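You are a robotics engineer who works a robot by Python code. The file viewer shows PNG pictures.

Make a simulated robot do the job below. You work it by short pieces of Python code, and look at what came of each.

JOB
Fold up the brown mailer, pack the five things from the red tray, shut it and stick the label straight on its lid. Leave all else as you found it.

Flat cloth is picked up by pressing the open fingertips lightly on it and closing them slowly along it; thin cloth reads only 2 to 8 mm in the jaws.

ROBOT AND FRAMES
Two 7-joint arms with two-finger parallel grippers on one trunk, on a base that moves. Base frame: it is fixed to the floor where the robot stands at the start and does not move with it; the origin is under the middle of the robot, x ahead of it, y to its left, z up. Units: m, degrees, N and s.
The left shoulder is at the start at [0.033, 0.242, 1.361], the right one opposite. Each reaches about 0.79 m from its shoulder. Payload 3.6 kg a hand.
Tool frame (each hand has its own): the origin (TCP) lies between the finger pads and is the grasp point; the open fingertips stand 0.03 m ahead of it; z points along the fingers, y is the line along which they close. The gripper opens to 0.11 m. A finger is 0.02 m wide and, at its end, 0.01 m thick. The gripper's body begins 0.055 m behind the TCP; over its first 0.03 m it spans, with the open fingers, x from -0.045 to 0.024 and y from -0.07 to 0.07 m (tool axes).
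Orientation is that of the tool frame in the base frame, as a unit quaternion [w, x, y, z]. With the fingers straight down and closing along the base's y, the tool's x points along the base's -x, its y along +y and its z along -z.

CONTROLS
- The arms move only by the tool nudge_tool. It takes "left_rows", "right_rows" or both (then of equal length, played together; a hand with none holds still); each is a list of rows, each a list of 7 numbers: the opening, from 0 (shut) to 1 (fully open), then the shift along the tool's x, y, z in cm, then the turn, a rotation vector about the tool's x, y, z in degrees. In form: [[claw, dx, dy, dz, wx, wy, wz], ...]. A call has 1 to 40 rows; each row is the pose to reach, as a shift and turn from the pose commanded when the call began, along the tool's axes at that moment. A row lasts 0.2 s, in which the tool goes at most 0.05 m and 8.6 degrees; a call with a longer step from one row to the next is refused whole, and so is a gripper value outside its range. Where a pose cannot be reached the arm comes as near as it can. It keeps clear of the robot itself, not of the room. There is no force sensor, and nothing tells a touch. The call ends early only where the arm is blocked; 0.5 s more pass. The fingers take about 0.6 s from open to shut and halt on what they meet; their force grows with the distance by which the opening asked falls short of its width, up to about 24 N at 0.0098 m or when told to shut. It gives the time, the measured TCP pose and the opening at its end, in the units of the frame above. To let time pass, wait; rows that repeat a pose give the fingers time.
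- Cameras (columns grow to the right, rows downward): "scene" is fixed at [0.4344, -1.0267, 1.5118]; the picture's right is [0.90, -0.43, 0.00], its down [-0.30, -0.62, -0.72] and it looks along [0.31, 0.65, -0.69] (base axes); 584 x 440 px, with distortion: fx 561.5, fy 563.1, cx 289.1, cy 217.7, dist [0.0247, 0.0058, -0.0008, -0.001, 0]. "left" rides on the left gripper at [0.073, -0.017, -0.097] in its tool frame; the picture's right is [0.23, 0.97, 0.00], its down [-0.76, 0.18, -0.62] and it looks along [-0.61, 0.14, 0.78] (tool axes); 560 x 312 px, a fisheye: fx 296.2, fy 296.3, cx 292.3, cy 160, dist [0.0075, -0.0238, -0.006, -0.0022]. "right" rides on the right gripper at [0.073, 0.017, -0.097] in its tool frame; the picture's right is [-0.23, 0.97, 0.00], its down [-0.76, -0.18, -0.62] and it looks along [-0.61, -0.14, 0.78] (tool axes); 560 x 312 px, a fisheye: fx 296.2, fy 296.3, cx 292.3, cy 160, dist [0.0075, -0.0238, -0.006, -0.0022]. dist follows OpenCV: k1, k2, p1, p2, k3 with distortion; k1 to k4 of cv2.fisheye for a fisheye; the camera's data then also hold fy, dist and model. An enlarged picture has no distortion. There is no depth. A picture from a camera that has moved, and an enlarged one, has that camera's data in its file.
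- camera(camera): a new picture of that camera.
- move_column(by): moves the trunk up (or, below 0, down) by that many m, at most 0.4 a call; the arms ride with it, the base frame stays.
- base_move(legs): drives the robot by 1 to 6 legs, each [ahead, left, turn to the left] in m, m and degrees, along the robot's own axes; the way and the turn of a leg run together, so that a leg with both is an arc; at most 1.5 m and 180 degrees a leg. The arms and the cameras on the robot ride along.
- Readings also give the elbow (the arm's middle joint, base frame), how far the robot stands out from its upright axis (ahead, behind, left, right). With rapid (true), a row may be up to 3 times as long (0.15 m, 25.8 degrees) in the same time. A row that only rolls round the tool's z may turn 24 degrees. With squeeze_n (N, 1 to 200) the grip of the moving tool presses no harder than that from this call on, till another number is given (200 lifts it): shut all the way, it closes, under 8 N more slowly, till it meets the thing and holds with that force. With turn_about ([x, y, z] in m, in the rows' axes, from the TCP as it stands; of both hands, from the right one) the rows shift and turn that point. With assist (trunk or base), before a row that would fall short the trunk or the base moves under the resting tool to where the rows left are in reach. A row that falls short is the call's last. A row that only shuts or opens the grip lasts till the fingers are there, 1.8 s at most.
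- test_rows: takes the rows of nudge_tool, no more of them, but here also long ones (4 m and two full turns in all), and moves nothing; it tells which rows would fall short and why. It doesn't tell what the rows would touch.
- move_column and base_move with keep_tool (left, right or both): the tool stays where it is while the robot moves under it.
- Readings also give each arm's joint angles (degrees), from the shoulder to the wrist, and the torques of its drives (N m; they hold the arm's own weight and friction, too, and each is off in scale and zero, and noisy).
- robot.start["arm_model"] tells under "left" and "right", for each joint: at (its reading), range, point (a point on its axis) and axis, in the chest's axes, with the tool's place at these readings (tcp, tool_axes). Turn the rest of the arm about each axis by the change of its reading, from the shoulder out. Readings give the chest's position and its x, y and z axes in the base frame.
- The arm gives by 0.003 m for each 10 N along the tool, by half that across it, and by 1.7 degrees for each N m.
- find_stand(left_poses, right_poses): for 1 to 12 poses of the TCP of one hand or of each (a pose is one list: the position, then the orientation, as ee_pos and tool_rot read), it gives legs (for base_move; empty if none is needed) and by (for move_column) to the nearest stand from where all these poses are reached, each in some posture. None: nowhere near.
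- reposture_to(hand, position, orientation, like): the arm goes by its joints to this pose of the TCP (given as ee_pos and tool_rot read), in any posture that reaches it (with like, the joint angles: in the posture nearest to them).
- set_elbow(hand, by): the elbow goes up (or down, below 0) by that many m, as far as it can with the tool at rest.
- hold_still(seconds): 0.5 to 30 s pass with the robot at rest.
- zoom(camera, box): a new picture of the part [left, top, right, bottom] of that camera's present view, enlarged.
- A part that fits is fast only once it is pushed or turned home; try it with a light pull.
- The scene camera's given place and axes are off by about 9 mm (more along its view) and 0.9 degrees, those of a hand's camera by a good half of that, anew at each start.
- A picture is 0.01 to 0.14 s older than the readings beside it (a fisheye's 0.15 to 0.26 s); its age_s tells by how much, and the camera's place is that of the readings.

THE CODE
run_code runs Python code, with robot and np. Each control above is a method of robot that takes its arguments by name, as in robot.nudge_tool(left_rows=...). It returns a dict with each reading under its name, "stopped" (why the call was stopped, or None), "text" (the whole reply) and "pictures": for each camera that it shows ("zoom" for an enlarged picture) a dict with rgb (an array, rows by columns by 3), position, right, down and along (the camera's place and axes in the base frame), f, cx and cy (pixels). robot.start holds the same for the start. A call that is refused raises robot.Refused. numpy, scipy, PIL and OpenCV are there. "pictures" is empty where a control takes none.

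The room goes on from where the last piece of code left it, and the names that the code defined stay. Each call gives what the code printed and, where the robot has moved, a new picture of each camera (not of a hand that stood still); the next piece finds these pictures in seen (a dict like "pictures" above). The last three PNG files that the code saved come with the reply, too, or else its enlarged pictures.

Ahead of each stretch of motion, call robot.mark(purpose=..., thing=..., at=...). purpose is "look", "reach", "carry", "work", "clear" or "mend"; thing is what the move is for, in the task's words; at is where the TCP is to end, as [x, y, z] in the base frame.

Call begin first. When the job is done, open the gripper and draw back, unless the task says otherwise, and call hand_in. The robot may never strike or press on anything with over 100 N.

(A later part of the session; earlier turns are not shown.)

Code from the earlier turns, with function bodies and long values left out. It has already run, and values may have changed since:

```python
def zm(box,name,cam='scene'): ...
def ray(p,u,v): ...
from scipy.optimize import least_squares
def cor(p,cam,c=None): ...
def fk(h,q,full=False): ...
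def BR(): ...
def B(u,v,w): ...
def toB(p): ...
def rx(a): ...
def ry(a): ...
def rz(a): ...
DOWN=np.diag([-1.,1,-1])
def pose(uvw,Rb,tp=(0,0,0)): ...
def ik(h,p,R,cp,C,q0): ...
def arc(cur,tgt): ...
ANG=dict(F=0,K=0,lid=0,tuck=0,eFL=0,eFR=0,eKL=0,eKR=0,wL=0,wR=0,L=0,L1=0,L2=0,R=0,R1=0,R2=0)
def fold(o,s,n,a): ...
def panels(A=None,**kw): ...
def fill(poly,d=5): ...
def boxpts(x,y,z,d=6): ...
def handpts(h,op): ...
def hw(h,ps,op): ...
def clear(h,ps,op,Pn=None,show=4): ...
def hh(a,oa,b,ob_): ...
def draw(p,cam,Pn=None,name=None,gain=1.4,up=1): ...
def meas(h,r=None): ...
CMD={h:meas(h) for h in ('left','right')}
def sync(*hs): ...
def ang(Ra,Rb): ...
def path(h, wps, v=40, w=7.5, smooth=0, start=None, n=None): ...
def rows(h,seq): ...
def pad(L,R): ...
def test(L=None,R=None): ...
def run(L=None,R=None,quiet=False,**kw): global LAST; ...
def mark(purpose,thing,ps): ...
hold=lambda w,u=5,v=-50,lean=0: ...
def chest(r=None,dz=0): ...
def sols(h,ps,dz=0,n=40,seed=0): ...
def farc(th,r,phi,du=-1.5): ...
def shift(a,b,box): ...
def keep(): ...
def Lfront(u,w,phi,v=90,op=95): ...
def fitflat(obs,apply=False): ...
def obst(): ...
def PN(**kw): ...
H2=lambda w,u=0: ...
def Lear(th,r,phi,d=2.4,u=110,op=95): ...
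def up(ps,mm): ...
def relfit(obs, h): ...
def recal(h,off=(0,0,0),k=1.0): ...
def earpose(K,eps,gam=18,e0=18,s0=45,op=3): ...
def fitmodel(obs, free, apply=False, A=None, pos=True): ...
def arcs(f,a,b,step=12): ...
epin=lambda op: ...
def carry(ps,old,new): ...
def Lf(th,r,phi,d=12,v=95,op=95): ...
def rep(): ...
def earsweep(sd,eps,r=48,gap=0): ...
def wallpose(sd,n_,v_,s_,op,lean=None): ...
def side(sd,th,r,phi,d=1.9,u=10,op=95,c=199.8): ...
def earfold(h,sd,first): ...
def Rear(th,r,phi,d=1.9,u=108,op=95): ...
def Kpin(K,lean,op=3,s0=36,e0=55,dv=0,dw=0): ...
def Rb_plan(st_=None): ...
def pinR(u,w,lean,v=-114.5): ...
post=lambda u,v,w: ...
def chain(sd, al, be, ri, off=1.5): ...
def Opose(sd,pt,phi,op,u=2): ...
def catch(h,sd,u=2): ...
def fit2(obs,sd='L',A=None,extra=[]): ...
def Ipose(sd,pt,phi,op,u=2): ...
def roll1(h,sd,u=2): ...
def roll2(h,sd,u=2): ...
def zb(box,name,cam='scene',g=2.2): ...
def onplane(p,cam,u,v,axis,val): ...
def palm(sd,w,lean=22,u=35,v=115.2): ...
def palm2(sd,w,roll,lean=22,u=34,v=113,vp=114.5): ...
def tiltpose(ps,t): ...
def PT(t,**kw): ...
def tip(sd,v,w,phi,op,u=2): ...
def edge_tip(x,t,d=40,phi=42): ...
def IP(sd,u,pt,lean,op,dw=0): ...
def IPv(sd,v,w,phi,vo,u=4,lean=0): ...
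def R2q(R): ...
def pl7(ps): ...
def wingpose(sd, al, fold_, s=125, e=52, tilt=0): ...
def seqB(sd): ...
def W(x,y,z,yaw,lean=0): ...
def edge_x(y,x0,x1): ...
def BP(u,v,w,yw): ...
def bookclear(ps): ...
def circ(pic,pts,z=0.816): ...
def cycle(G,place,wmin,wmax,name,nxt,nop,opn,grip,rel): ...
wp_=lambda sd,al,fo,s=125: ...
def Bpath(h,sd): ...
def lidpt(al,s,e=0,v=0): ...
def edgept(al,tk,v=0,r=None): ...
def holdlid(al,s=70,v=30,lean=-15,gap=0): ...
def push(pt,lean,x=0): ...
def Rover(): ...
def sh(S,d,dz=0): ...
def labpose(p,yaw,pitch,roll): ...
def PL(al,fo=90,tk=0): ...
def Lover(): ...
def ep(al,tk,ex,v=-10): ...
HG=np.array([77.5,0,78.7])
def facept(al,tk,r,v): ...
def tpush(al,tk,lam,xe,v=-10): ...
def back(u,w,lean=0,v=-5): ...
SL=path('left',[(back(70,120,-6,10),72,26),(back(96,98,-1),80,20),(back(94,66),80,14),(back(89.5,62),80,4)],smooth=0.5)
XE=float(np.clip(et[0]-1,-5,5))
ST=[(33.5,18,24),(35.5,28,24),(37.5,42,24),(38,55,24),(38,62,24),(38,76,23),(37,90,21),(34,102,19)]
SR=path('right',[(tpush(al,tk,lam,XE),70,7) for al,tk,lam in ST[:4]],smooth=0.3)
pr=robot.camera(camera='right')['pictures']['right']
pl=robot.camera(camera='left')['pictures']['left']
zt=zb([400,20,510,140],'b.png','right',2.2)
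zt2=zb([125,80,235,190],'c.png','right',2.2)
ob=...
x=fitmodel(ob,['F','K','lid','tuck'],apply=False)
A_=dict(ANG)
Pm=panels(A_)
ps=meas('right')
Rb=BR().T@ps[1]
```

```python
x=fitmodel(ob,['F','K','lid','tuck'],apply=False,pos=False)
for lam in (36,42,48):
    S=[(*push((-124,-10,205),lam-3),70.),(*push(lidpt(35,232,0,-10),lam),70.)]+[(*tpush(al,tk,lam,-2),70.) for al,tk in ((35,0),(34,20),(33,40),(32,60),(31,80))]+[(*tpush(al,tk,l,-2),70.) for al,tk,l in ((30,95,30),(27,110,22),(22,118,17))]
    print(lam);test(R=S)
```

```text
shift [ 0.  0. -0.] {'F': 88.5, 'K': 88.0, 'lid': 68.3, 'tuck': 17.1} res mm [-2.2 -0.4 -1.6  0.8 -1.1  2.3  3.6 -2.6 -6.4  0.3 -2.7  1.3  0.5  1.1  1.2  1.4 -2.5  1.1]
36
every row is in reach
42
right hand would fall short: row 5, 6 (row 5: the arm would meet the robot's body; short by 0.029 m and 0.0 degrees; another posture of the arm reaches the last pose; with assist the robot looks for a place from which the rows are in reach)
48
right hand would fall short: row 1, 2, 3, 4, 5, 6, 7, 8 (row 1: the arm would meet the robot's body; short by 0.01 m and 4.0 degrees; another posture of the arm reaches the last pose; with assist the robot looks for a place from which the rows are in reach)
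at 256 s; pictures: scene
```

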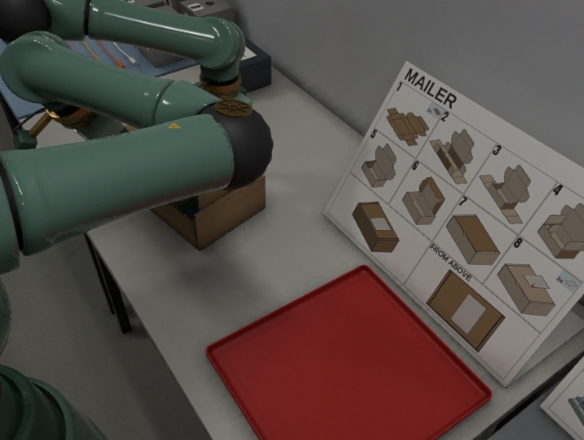

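```python
SR=path('right',[(push((-111,-10,178),28),70,13),(push((-120,-10,198),33),70,14),(push((-121,-10,207),36),70,9)],smooth=0.4);SR+=[SR[-1]]*2
mark('mend','tuck flap of the lid: take its edge anew',SR[-1]);run(R=SR)
pr=robot.camera(camera='right')['pictures']['right'];draw(pr,'right',PL(34,90,3),'a.png',2.2,2)
pl=robot.camera(camera='left')['pictures']['left']
zt=zb([400,10,510,140],'b.png','right',2.2)
zt2=zb([125,60,235,190],'c.png','right',2.2)
```

```text
left tcp [86.9 -2.1 92.4] err [-1.6  2.9  0.4] rot [0.2 0.1 0. ] op 79.8 q [89, -10, -108, 30, 126, -89, 66] tq [16.28, 0.31, 2.84, 0.02, -0.08, 0.15, -0.09] elb [-147.  153.  356.]
right tcp [-139.    -8.4  231.1] err [-0.4  1.6 -0.2] rot [-0.2  0.1 -0.1] op 70.2 q [99, 9, -96, 130, 104, -130, 168] tq [11.99, -0.12, 5.84, -0.44, -0.35, -0.54, -0.07] elb [-124. -267.  416.]
t 257.6 chest [0.1841, -0.4161, 1.2111] stopped None
at 258 s; pictures: scene, right, a.png, b.png, c.png
```

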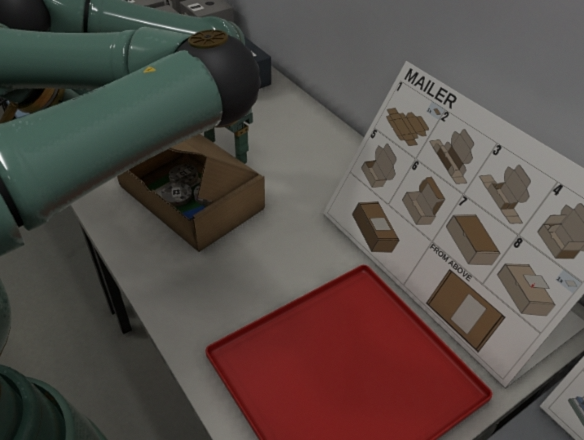

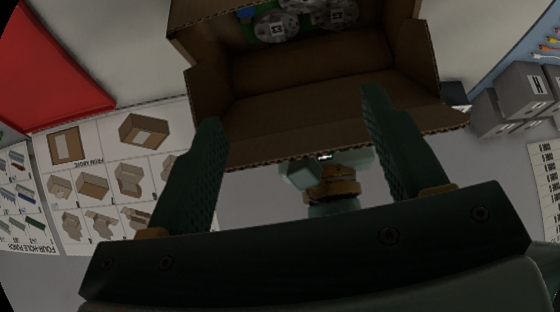

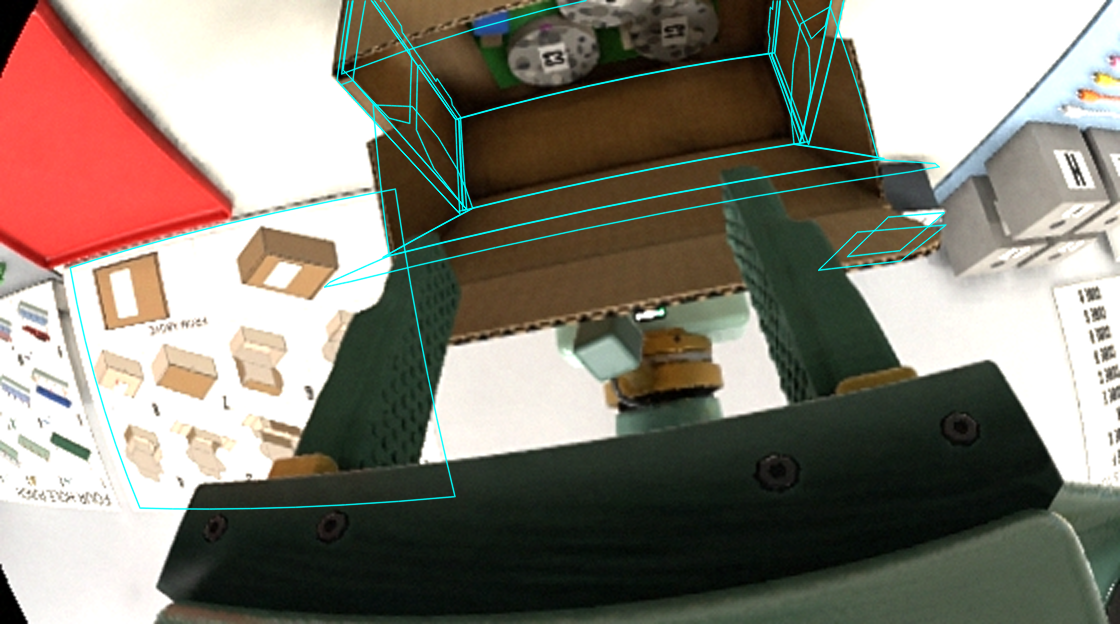

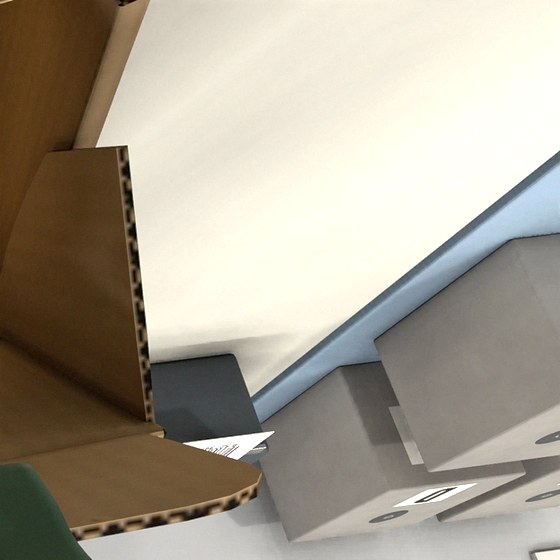

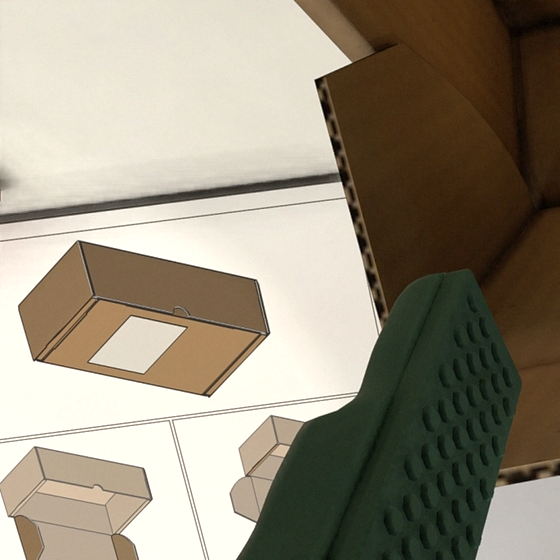

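```python
ANG.update(K=89.5,F=87.5,lid=47,tuck=2)
zk=zb([215,125,385,185],'a.png','right',2.2)
ob=[('wL',5,zt,'right',123,147),('wR',5,zt2,'right',320,79),('lid',1,zt,'right',160,433),('F',2,pr,'right',172,31)]
x=fitmodel(ob,['F','lid'],pos=False);x=fitmodel(ob,['F','lid'])
for p in ((230,170.5),(280,160.5),(370,145),(430,131)):
    o,d=ray(cor(pr,'right'),*p);o=toB(o);d=BR().T@d
    t=least_squares(lambda t:np.linalg.norm((o+d*t[0]-HG)[[0,2]])-219.5,[150]).x[0];q=o+d*t;print(q.round(1),np.degrees(np.arctan2(q[2]-HG[2],HG[0]-q[0])).round(1))
print([onplane(pl,'left',*p,2,78.7).round(1) for p in ((64,64),(503,152))])
draw(pl,'left',PN(),'b.png',1.8,2);zs=zm([100,120,300,280],'c.png');draw(zs,'scene',PN(),'c.png',1.6)
```

```text
shift [-0.  0. -0.] {'F': 86.6, 'lid': 49.0} res mm [-5.3  1.3  2.9 -1.  -1.2  0.4 -3.6  2.9]
shift [-5.14  1.09 -0.5 ] {'F': 90.8, 'lid': 47.7} res mm [-0.9  0.3  1.2 -2.   2.2  1.6 -2.4  2.1]
[-91.8 -55.8 218.4] 39.5
[-92.1 -23.7 218. ] 39.4
[-91.7  29.8 218.5] 39.6
[-92.9  67.3 217.1] 39.1
[array([  77.2, -115.7,   78.7]), array([ 77. , 116.6,  78.7])]
at 258 s; pictures: a.png, b.png, c.png
```

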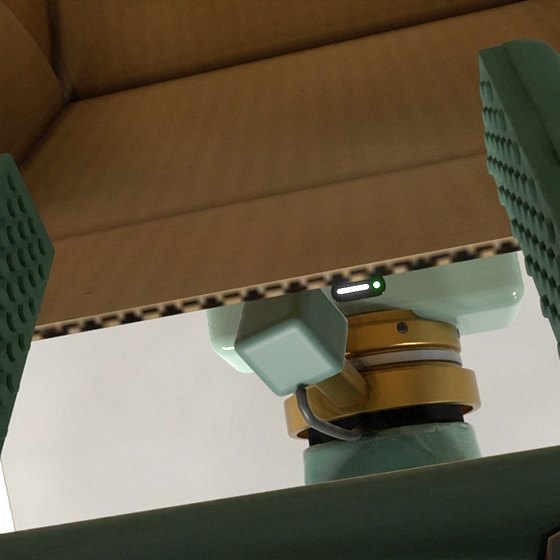

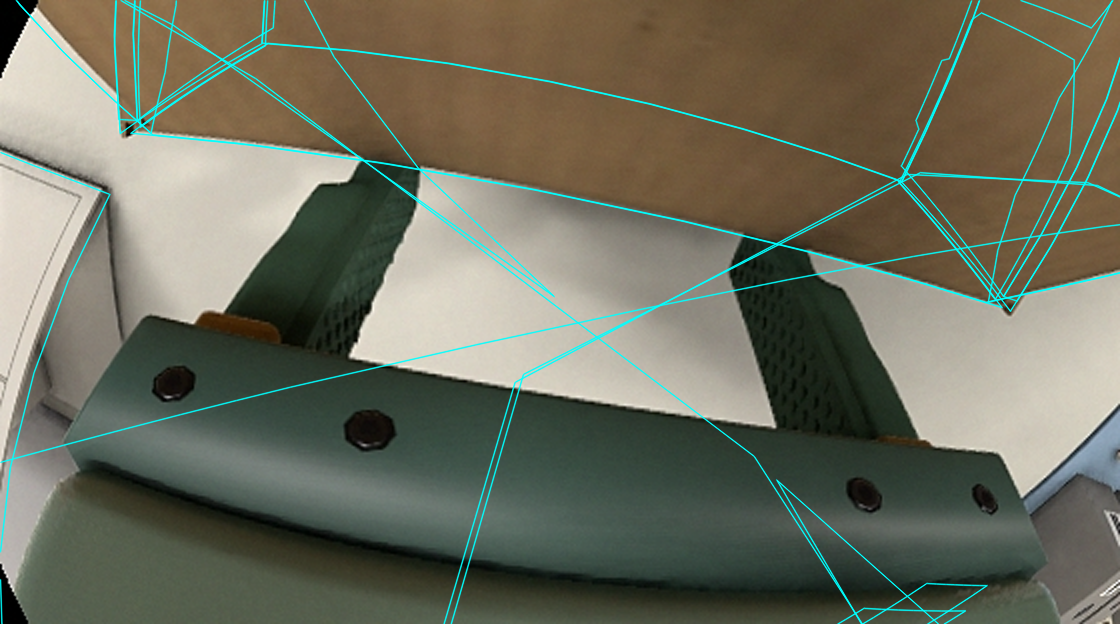

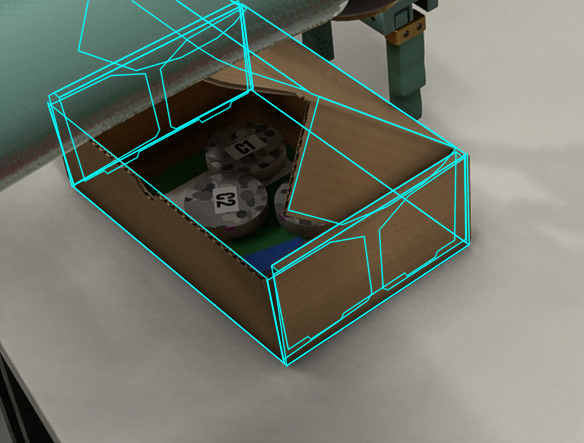

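```python
recal('right',k=0.5);XE=-2.5
E0=np.array([-92,-10,218.])
ax=lambda lam:np.array([np.sin(np.radians(lam)),0,-np.cos(np.radians(lam))])
wp=[(push(E0-ax(33)*12+[-6,0,-3],33,XE),70,14),(push(E0-ax(33)*4,33,XE),70,7),(push(E0+ax(33)*1.5,33,XE),70,4)]
wp+=[(push(ep(al,tk,ex),lam,XE),70,7) for al,tk,ex,lam in ((40.5,14,1.2,34),(39.3,24,0.6,35),(38,36,0,36),(36.5,50,0,36))]
SR=path('right',wp,smooth=0.3);SR.append(SR[-1]);print(len(SR))
assert 'every row' in test(R=SR)['text']
mark('work','tuck flap of the lid: bend down',SR[-1]);run(R=SR)
pr=robot.camera(camera='right')['pictures']['right'];draw(pr,'right',PL(36.5,90,50),'a.png',2.2,2)
zt=zb([340,40,510,200],'b.png','right',2.2)
```

```text
16
every row is in reach
left tcp [88.3 -3.8 93.4] err [-0.2  1.2  1.4] rot [ 0.3 -0.3 -0.1] op 80.0 q [89, -11, -112, 30, 129, -87, 65] tq [14.28, -1.74, 2.58, 0.07, 0.59, 0.05, -0.1] elb [-145.  151.  362.]
right tcp [-131.    -8.9  174. ] err [-0.5  1.1  0.3] rot [-0.1  0.1  0.1] op 70.2 q [88, 10, -100, 127, 91, -130, 163] tq [12.0, -0.27, 5.51, -0.3, -0.88, -0.71, -0.04] elb [-128. -275.  354.]
t 261.0 chest [0.1837, -0.4172, 1.2115] stopped None
at 261 s; pictures: scene, right, a.png, b.png
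```

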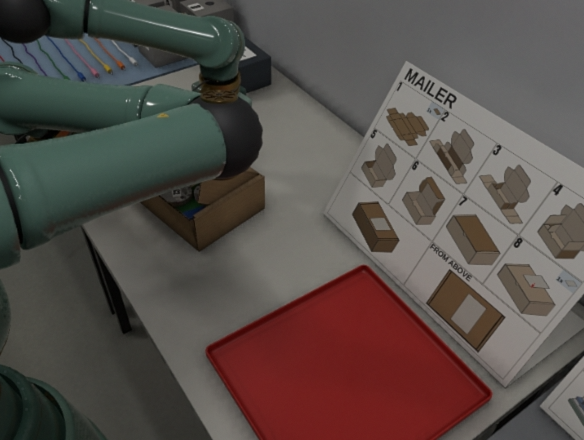

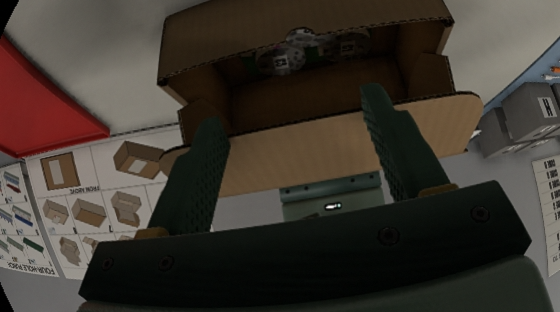

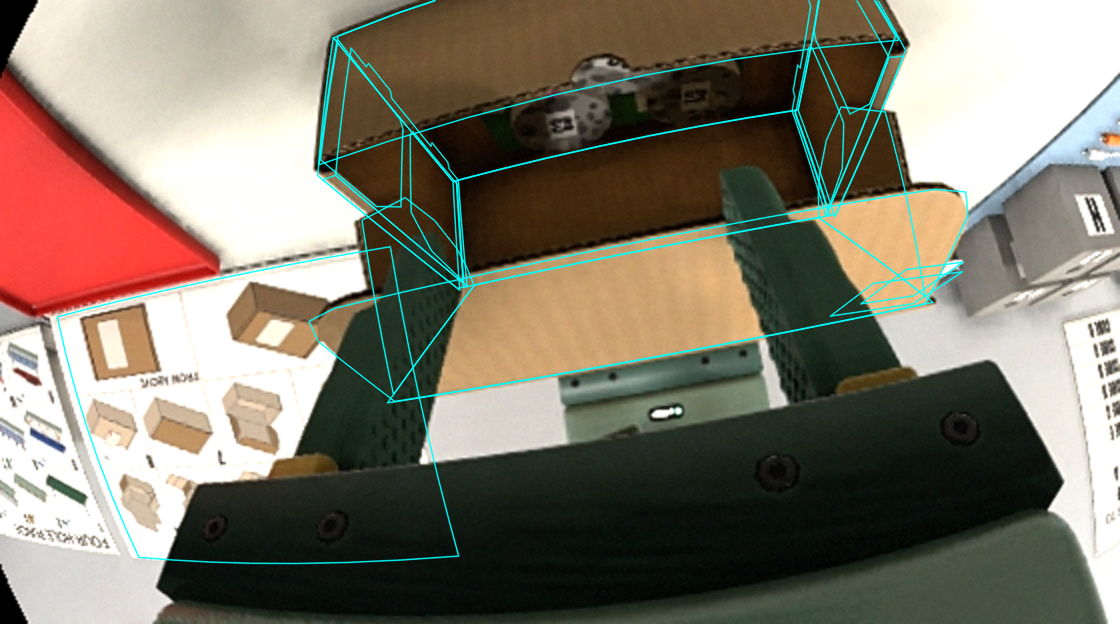

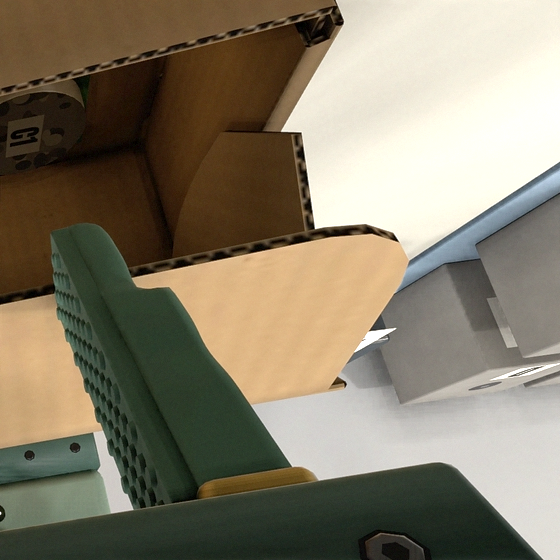

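```python
ps=meas('right');Rb=BR().T@ps[1]
for p in ((300,123),(340,116),(250,133)):
    o,d=ray(cor(pr,'right'),*p);o=Rb.T@(toB(o)-toB(ps[0]));d=Rb.T@(BR().T@d);print((o+d*(30.3-o[2])/d[2]).round(1))
XE=-5.5
def cpush(al,tk,r,lam,v=-10): return push(facept(al,tk,r,v),lam,-10)
wp=[(tpush(35.3,60,36,XE),70,9),(tpush(34.5,69,35,XE),70,9),(cpush(34,75,64,34),70,7),(cpush(34,79,54,32),70,7),(cpush(33.7,83,45,30),70,7),(cpush(33,90,45,27),70,7)]
SR=path('right',wp,smooth=0.3);SR.append(SR[-1]);print(len(SR),[toB(s[0]).round(0)[[0,2]].tolist() for s in SR])
assert 'every row' in test(R=SR)['text']
mark('work','tuck flap of the lid: bend down',SR[-1]);run(R=SR)
pr=robot.camera(camera='right')['pictures']['right'];draw(pr,'right',PL(33,90,90),'a.png',2.2,2)
zt=zb([340,0,510,200],'b.png','right',2.2)
zs=zm([100,120,300,280],'c.png');draw(zs,'scene',PL(33,90,90),'c.png',1.6)
```

```text
[-4.6  2.5 30.3]
[-5.1 23.3 30.3]
[ -4.2 -24.5  30.3]
10 [[-131.0, 165.0], [-130.0, 157.0], [-127.0, 149.0], [-123.0, 143.0], [-118.0, 141.0], [-112.0, 144.0], [-107.0, 146.0], [-101.0, 149.0], [-96.0, 145.0], [-96.0, 145.0]]
every row is in reach
left tcp [88.  -4.  92.9] err [-0.5  1.   0.9] rot [ 0.1 -0.1  0.1] op 79.9 q [89, -11, -112, 30, 129, -87, 65] tq [14.66, -0.91, 2.68, 0.07, 0.35, 0.06, -0.11] elb [-145.  151.  362.]
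right tcp [-96.1  -8.8 147.1] err [-0.4  1.2  2. ] rot [ 0.3 -0.1  0.1] op 69.9 q [82, 14, -95, 117, 87, -118, 143] tq [12.78, 0.03, 5.79, 0.21, -0.5, -0.49, -0.08] elb [-137. -297.  329.]
t 263.3 chest [0.1838, -0.4169, 1.2115] stopped None
at 263 s; pictures: scene, right, a.png, b.png, c.png
```

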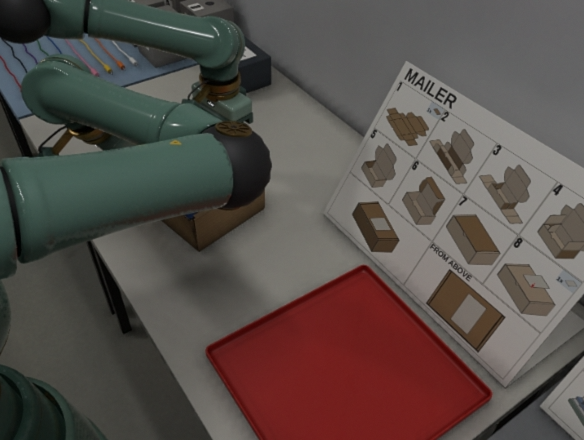

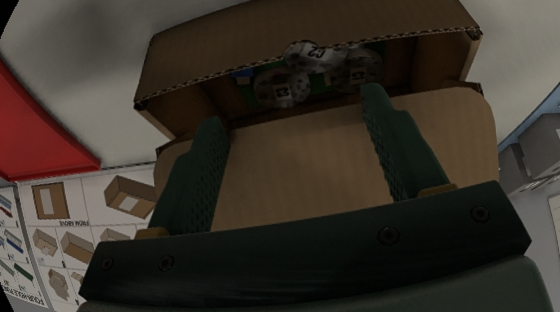

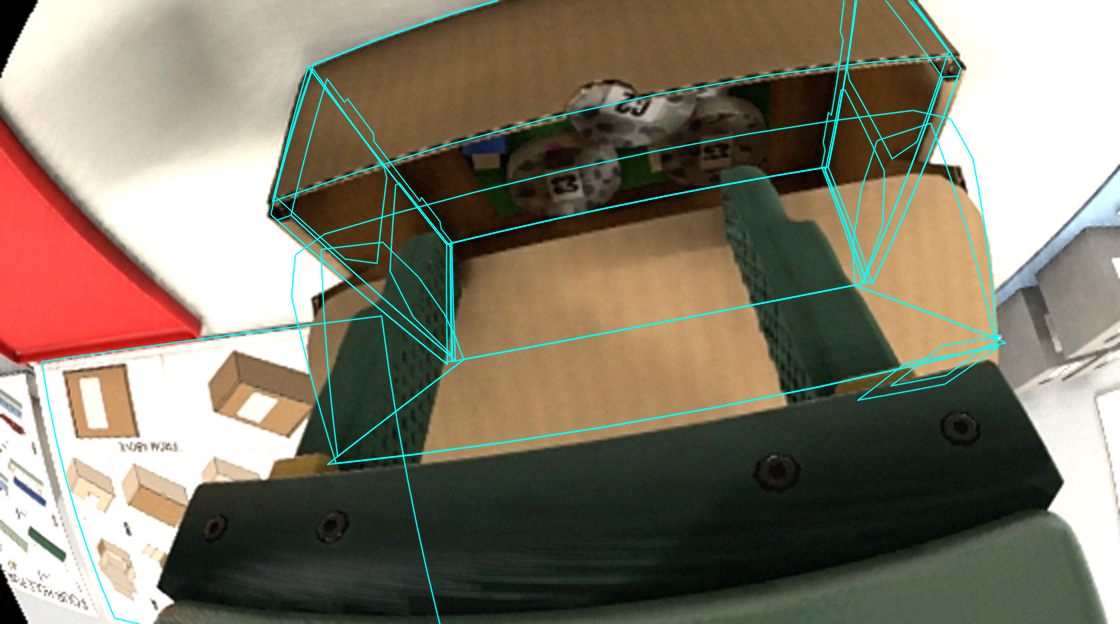

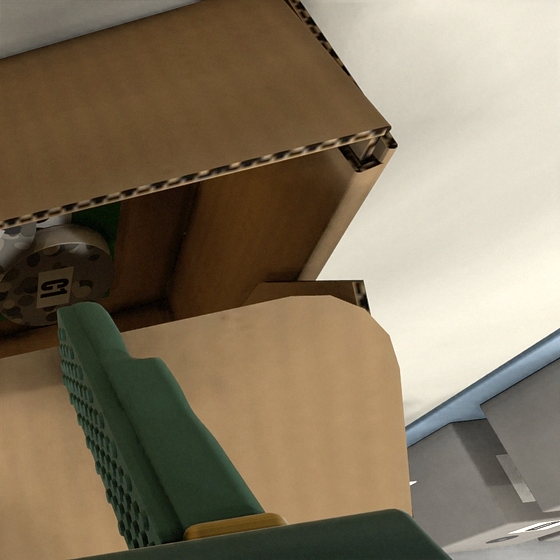

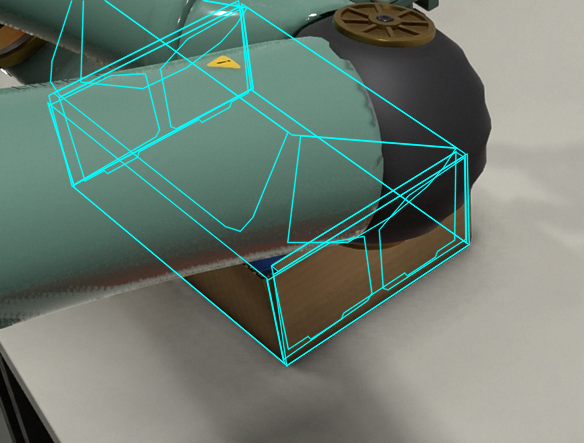

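```python
print('front wall top',[onplane(zt,'right',*p,2,77.6).round(1) for p in ((20,221),(200,177),(350,141))])
print('wing corner',onplane(zt,'right',357,281,1,107).round(1),'->',)
q=onplane(zt,'right',357,281,1,107);print(np.degrees(np.arctan2(q[2]-HG[2],HG[0]-q[0])+np.arctan2(69,120)))
ps=meas('right');Rb=BR().T@ps[1];print('C',(toB(ps[0])+Rb@np.array([-10,0,30])).round(1))
recal('right',k=0.5)
cp=lambda u,w,lam:push((u,-10,w),lam,-10)
SR=path('right',[(cp(-67,110,24),70,9),(cp(-59.5,95,19),70,8),(cp(-56,84,16),70,6)],smooth=0.4);SR.append(SR[-1])
SR2=path('right',[(cp(-53.5,70,15),70,5)],start=SR[-1])
test(R=SR+SR2);print(hh(meas('left'),80,SR2[-1][:2],70),clear('right',SR2[-1][:2],70,PL(22,90,118),4))
```

```text
front wall top [array([-79.8,  24.4,  77.6]), array([-79.7,  72.3,  77.6]), array([-79.4, 109.3,  77.6])]
wing corner [-61.2 107.  107.6] ->
41.68749529457612
C [-73.6  -8.7 124.9]
every row is in reach
31.7 [(-0.7, 'f-', 'tuck'), (-0.6, 'f+', 'tuck'), (3.2, 'f+', 'F'), (3.2, 'f-', 'F')]
at 263 s; pictures: scene
```

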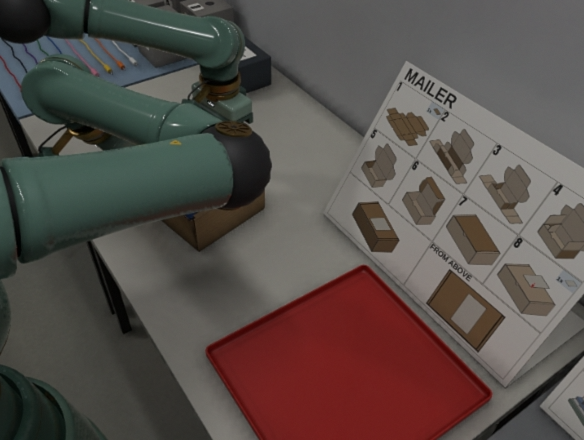

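```python
SR=path('right',[(cp(-67,110,24),70,9),(cp(-58.5,95,19),70,8),(cp(-54.8,85,16),70,6)],smooth=0.4);SR.append(SR[-1])
mark('work','tuck flap of the lid: guide it inside the front wall',cp(-52,70,15));run(R=SR)
ps=meas('right');Rb=BR().T@ps[1];print('corners',[(toB(ps[0])+Rb@np.array([k,0,30])).round(1) for k in (-10,10)])
pr=robot.camera(camera='right')['pictures']['right'];draw(pr,'right',PL(28,90,117),'a.png',2.2,2)
zt=zb([320,20,480,160],'b.png','right',2.5)
```

```text
left tcp [87.3 -2.6 91.8] err [-1.2  2.4 -0.2] rot [ 0.1 -0.1  0.1] op 79.9 q [89, -11, -112, 30, 129, -87, 65] tq [14.79, -0.95, 2.58, -0.19, 0.25, -0.07, -0.16] elb [-145.  151.  362.]
right tcp [-73.4 -10.2 110.6] err [-0.7 -0.2 -0.5] rot [-0.  -0.2  0.2] op 70.4 q [78, 15, -91, 106, 89, -109, 127] tq [14.24, -0.91, 6.31, 0.42, -0.57, -0.42, -0.1] elb [-146. -301.  304.]
t 265.0 chest [0.1839, -0.4169, 1.2115] stopped None
corners [array([-55.4, -10.2,  84.6]), array([-74.6, -10.3,  79. ])]
at 265 s; pictures: scene, right, a.png, b.png
```

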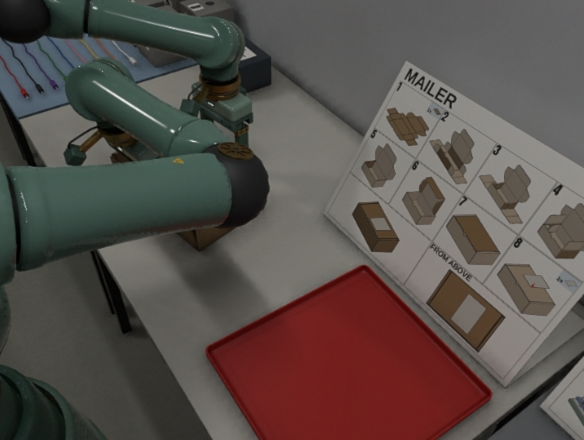

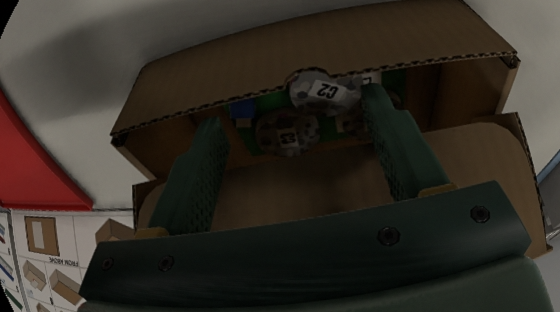

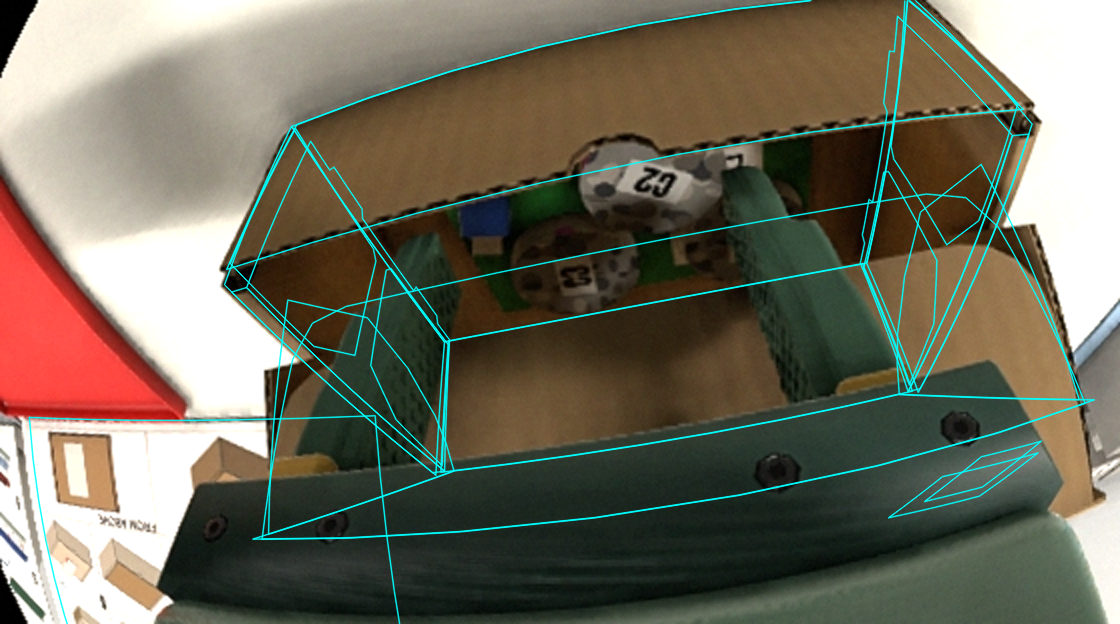

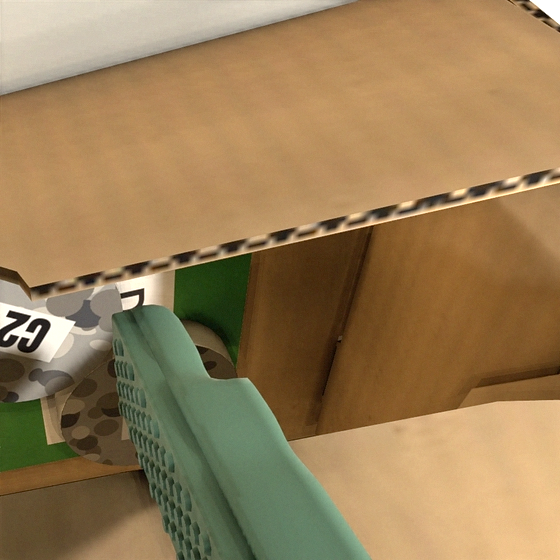

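```python
def alpha(pic,cam,p,sd):
    q=onplane(pic,cam,*p,1,sd*107);return np.degrees(np.arctan2(q[2]-HG[2],HG[0]-q[0])+np.arctan2(69,120)).round(1),np.linalg.norm((q-HG)[[0,2]]).round(1)
print(alpha(pr,'right',(517,113),1),alpha(pr,'right',(133,185.5),-1))
def lp(al,s=118,v=90,out=28,gap=0): return pose(lidpt(al,s,-1.4-gap,v),rx(-out)@DOWN,(9,5,30))
SRa=path('right',[(cp(-52.3,74,16),70,6)])
SL=path('left',[(back(93,100,0,0),60,20),(pose((62,55,138),rx(-12)@DOWN,(0,0,30)),25,30),(lp(33,105,88,26,22),0,30),(lp(32,118,90,28,9),0,14)],smooth=0.6);SL.append(SL[-1])
P_=PL(33,90,117)
print([clear('left',s[:2],s[2],P_,1)[0] for s in SL]);print([hh(s[:2],s[2],SRa[-1][:2],70) for s in SL],hh(lp(20),0,SRa[-1][:2],70))
t=test(SL+[(*lp(a),0.) for a in (26,20,10,0)],SRa)
```

```text
(np.float64(40.3), np.float64(143.6)) (np.float64(39.5), np.float64(139.3))
[(1.2, 'f+', 'lid'), (14.9, 'f+', 'lid'), (21.4, 'f+', 'lid'), (24.9, 'f+', 'lid'), (27.4, 'f+', 'lid'), (24.1, 'f+', 'lid'), (19.5, 'f+', 'lid'), (12.5, 'f+', 'lid'), (3.5, 'f+', 'lid'), (3.5, 'f+', 'lid')]
[38.6, 43.6, 40.6, 35.4, 37.7, 44.1, 56.5, 61.7, 51.7, 51.7] 41.3
every row is in reach
at 265 s; pictures: scene
```

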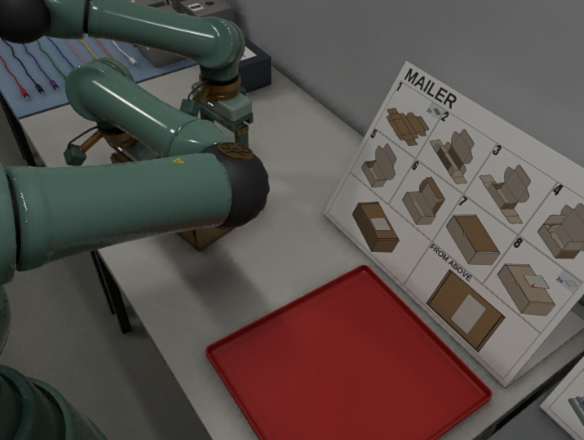

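```python
SL=path('left',[(back(93,100,0,0),60,20),(pose((70,58,142),rx(-12)@DOWN,(0,0,30)),25,28),(lp(41,103,90,26,24),0,28),(lp(40.5,118,90,28,11),0,14)],smooth=0.6);SL.append(SL[-1])
P_=PL(41,90,110)
cl=[clear('left',s[:2],s[2],P_,1)[0] for s in SL];print(cl);d=[hh(s[:2],s[2],SRa[-1][:2],70) for s in SL];print(d)
assert min(d)>20 and min(c[0] for c in cl[1:])>3
SLf=[(*CMD['left'],80.)]*2+SL
assert 'every row' in test(SLf,SRa)['text']
mark('reach','lid of the mailer: press it down',SL[-1]);run(SLf,SRa)
pr=robot.camera(camera='right')['pictures']['right'];draw(pr,'right',PL(40,90,110),'a.png',2.2,2)
pl=robot.camera(camera='left')['pictures']['left'];draw(pl,'left',PL(40,90,110),'b.png',1.8,2)
```

```text
[(1.6, 'f+', 'K'), (14.8, 'f+', 'lid'), (20.9, 'f+', 'lid'), (25.0, 'f+', 'lid'), (28.3, 'f+', 'lid'), (25.8, 'f+', 'lid'), (21.5, 'f+', 'lid'), (15.1, 'f+', 'lid'), (6.2, 'f+', 'lid'), (6.2, 'f+', 'lid')]
[38.9, 44.3, 43.1, 41.2, 45.9, 53.1, 64.1, 70.2, 64.2, 64.2]
every row is in reach
left tcp [  5.7 101.2 195.1] err [0.9 1.5 1.5] rot [ 0.3 -0.4  0.1] op 0.0 q [100, 38, -102, 94, 128, -68, 67] tq [12.06, -0.4, 5.82, 2.03, 0.82, 0.33, -0.05] elb [-186.  406.  416.]
right tcp [-71.2 -11.3  98.8] err [-1.  -1.3 -1.3] rot [ 0.  -0.3  0.5] op 69.8 q [76, 15, -91, 105, 87, -108, 126] tq [14.5, -0.81, 7.26, 1.03, -0.81, -0.24, 0.09] elb [-146. -300.  296.]
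t 267.7 chest [0.1845, -0.4173, 1.2089] stopped None
at 268 s; pictures: scene, right, left, a.png, b.png
```

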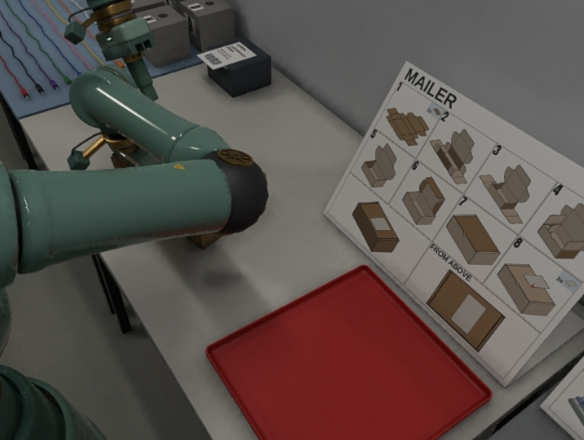

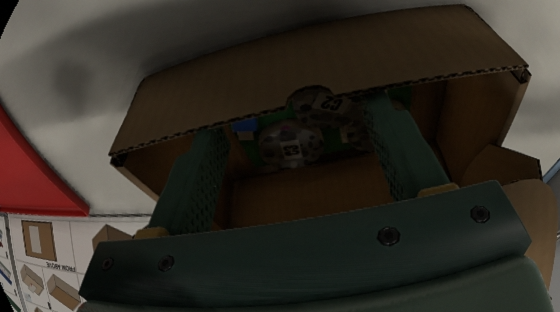

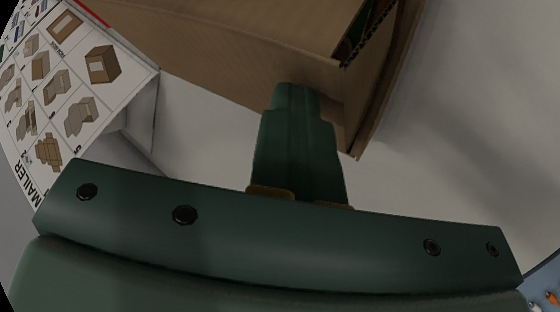

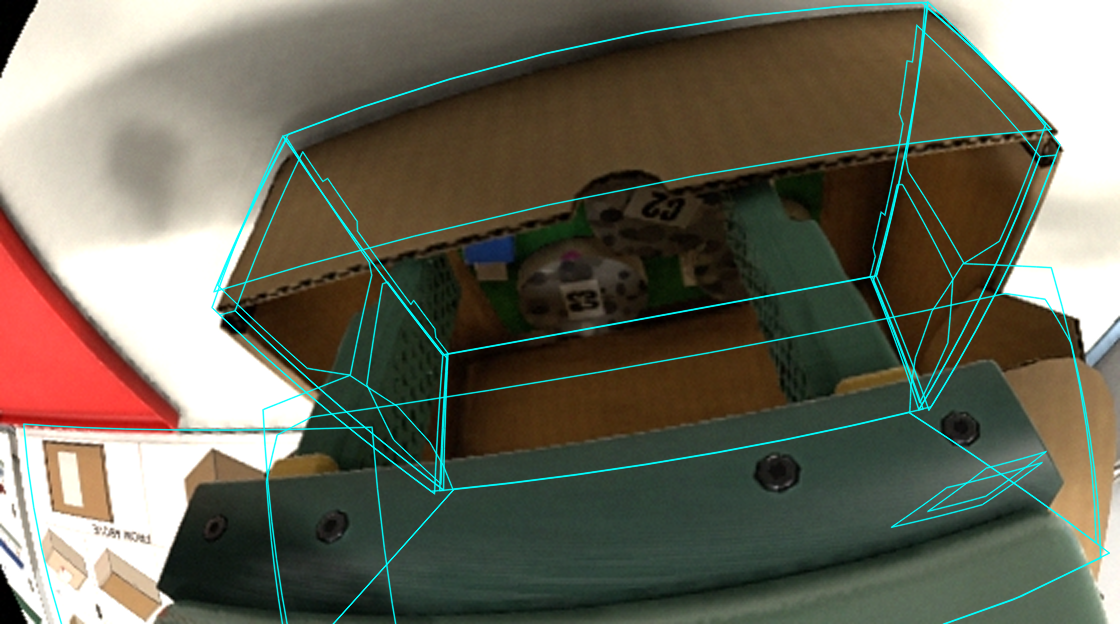

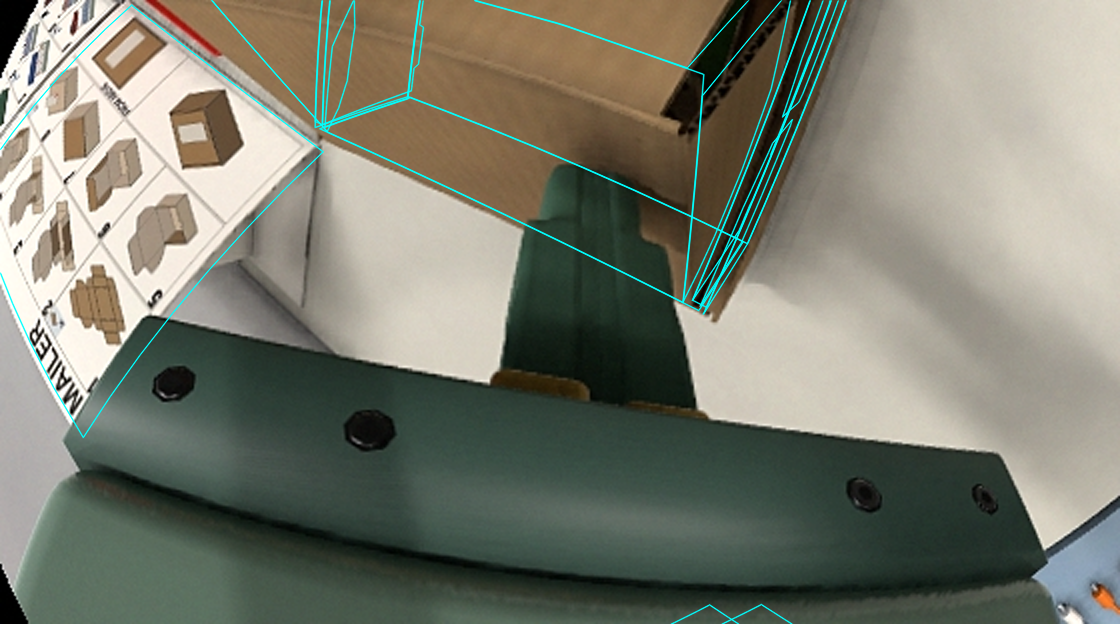

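```python
ANG.update(K=88,F=86,lid=47,tuck=100)
ob=[('F',2,pr,'right',111,154),('F',1,pr,'right',527,66),('F',3,pr,'right',145,76),('F',0,pr,'right',464,3),('wL',5,pr,'right',539,159),('lid',1,pl,'left',342,65),('K',1,pl,'left',357,158),('K',2,pl,'left',160,70)]
x=fitmodel(ob,['F','K','lid'],apply=True)
K_=np.radians(ANG['K']);HG=np.array([77.5+77.5*np.cos(K_),0,1.4+77.5*np.sin(K_)]);AL=180-ANG['K']-ANG['lid'];print(HG,AL)
ps=meas('right');Rb=BR().T@ps[1];print('corners',[(toB(ps[0])+Rb@np.array([k,0,30])).round(1) for k in (-10,10)])
print(clear('left',meas('left'),0,PN(),2),toB(CMD['left'][0]),toB(lp(AL)[0]))
draw(pr,'right',PN(),'a.png',2.2,2);draw(pl,'left',PN(),'b.png',1.8,2)
```

```text
shift [4.26 2.85 1.72] {'F': 87.0, 'K': 91.1, 'lid': 42.4} res mm [ 2.  -1.  -0.8 -0.9  3.3 -1.6 -2.3 -0.9 -1.3 -0.8 -1.1  0.8 -1.9 -1.5  2.6 -0.5]
[76.0423  0.     78.8863] 46.55144879700586
corners [array([-57.9, -12.2,  72.8]), array([-77.1, -11.8,  67.2])]
[(-0.2, 'f+', 'lid'), (1.4, 'f-', 'lid')] [  3.4665  96.7616 193.5997] [  4.9098  99.6694 194.3519]
at 268 s; pictures: a.png, b.png
```

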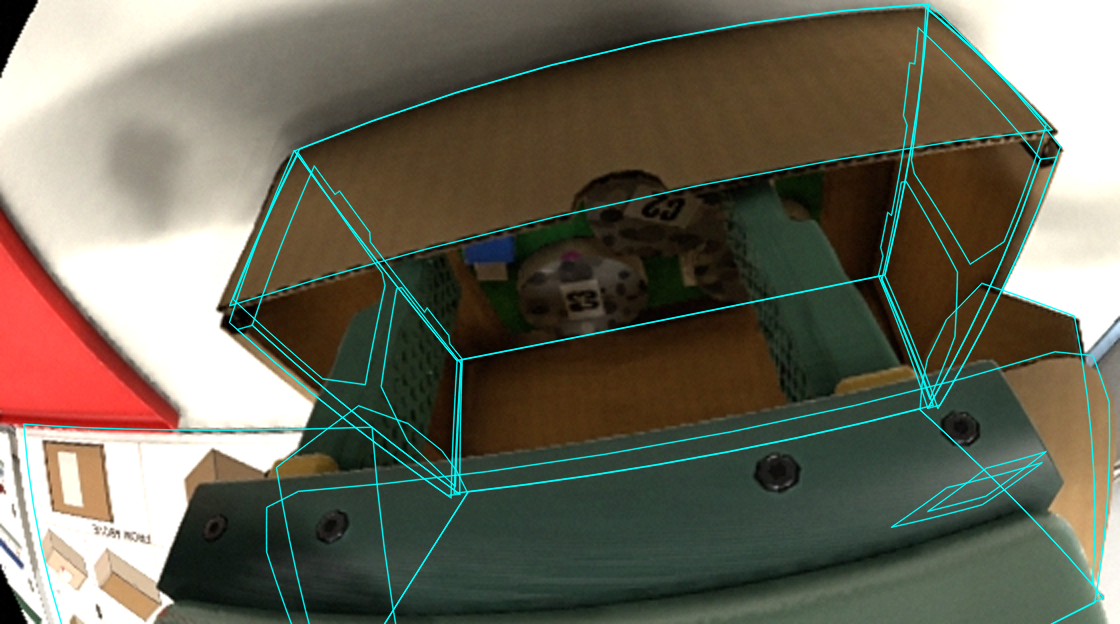

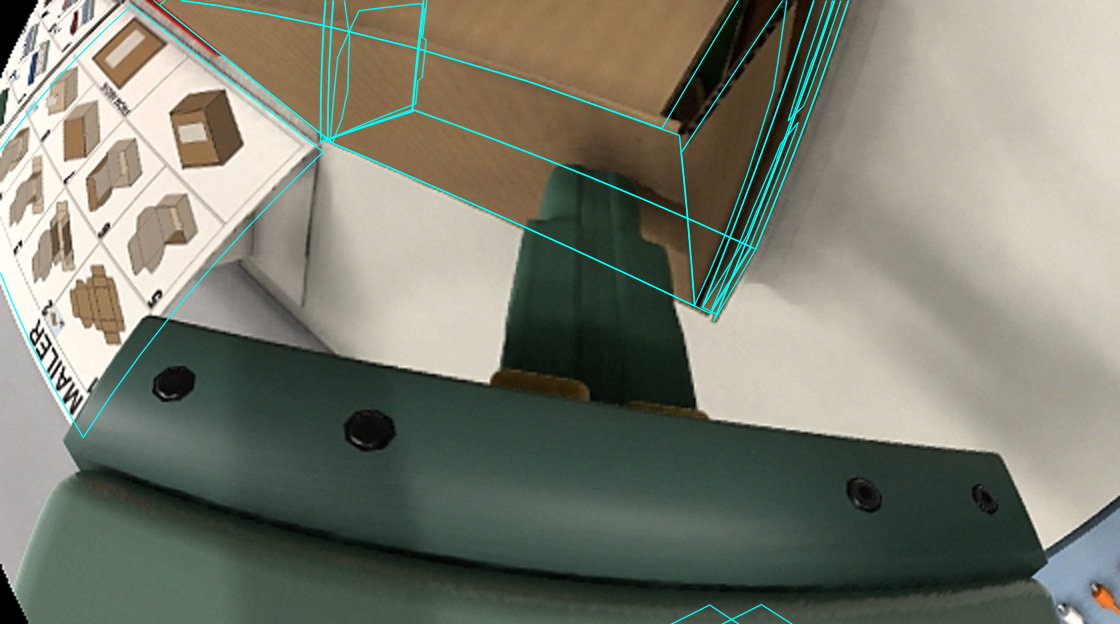

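```python
HG=np.array([77.,0,78.8])
pr0=CMD['right'];piv=B(-79.5,-12,77.5);Rr=BR()@ry(-3)@BR().T
PR=(piv+Rr@(pr0[0]-piv),Rr@pr0[1])
SL=path('left',[(lp(a,118,88,28,g),0,7) for a,g in ((44,0),(38,-1),(32,-2),(26,-3),(19,-3))],smooth=0.3);SL.append(SL[-1])
SR=path('right',[(PR,70)],n=2)
print(len(SL),hh(SL[-1][:2],0,PR,70));assert 'every row' in test(SL,SR)['text']
mark('work','lid of the mailer: press it down',SL[-1]);run(SL,SR)
pr=robot.camera(camera='right')['pictures']['right'];draw(pr,'right',PL(19,90,117),'a.png',2.4,2)
pl=robot.camera(camera='left')['pictures']['left'];draw(pl,'left',PL(19,90,117),'b.png',1.8,2)
```

```text
10 43.8
every row is in reach
STOPPED time: 269.4
left_ee_pos: [0.5705, -0.1484, 0.9898]
left_tool_rot: [0.071, -0.195, 0.946, -0.248]
left_opening: 0.0005
left_joint angles: [98.8, 41.5, -101.5, 99.5, 122.1, -62.2, 69.9]
left_joint torques: [11.46, -1.21, 5.0, 2.31, 0.77, 0.56, -0.04]
left_elbow: [0.2835, 0.0789, 1.2069]
right_ee_pos: [0.5453, -0.2815, 0.8927]
right_tool_rot: [0.18, -0.196, 0.964, 0.022]
right_opening: 0.0702
right_joint angles: [76.1, 14.6, -93.7, 107.0, 82.2, -109.6, 127.8]
right_joint torques: [13.74, -1.51, 7.08, 1.14, -0.54, -0.1, 0.2]
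right_elbow: [0.5745, -0.5764, 1.0908]
left joints allow a turn about the tool's z of: [260.0, -140.0]
right joints allow a turn about the tool's z of: [40.0, -300.0]
trunk travel left (down, up): [-0.324, 0.439]
robot x, y, heading: [0.1477, -0.436, 21.6]
stands out: [0.549, 0.318, 0.498, 0.343]
chest position: [0.184, -0.4155, 1.21]
chest axes: [[0.9227, 0.3635, -0.1282], [-0.3666, 0.9304, -0.0005], [0.1191, 0.0475, 0.9917]]
stopped in row 7 (left hand): the arm was blocked; the commanded pose is now the measured one
left tcp [ -5.1 102.3 190.6] err [21.   4.6 46.1] rot [-1.8 -2.2  1.6] op 0.5 q [99, 42, -102, 100, 122, -62, 70] tq [11.46, -1.21, 5.0, 2.31, 0.77, 0.56, -0.04] elb [-185.  421.  408.]
right tcp [-78.7 -11.4  93.5] err [-2.7 -0.8 -6.8] rot [-1.7 -1.8  2.2] op 70.2 q [76, 15, -94, 107, 82, -110, 128] tq [13.74, -1.51, 7.08, 1.14, -0.54, -0.1, 0.2] elb [-163. -295.  292.]
t 269.4 chest [0.184, -0.4155, 1.21] stopped stopped in row 7 (left hand): the arm was blocked; the commanded pose is now the measured one
at 270 s; pictures: scene, right, left, a.png, b.png
```

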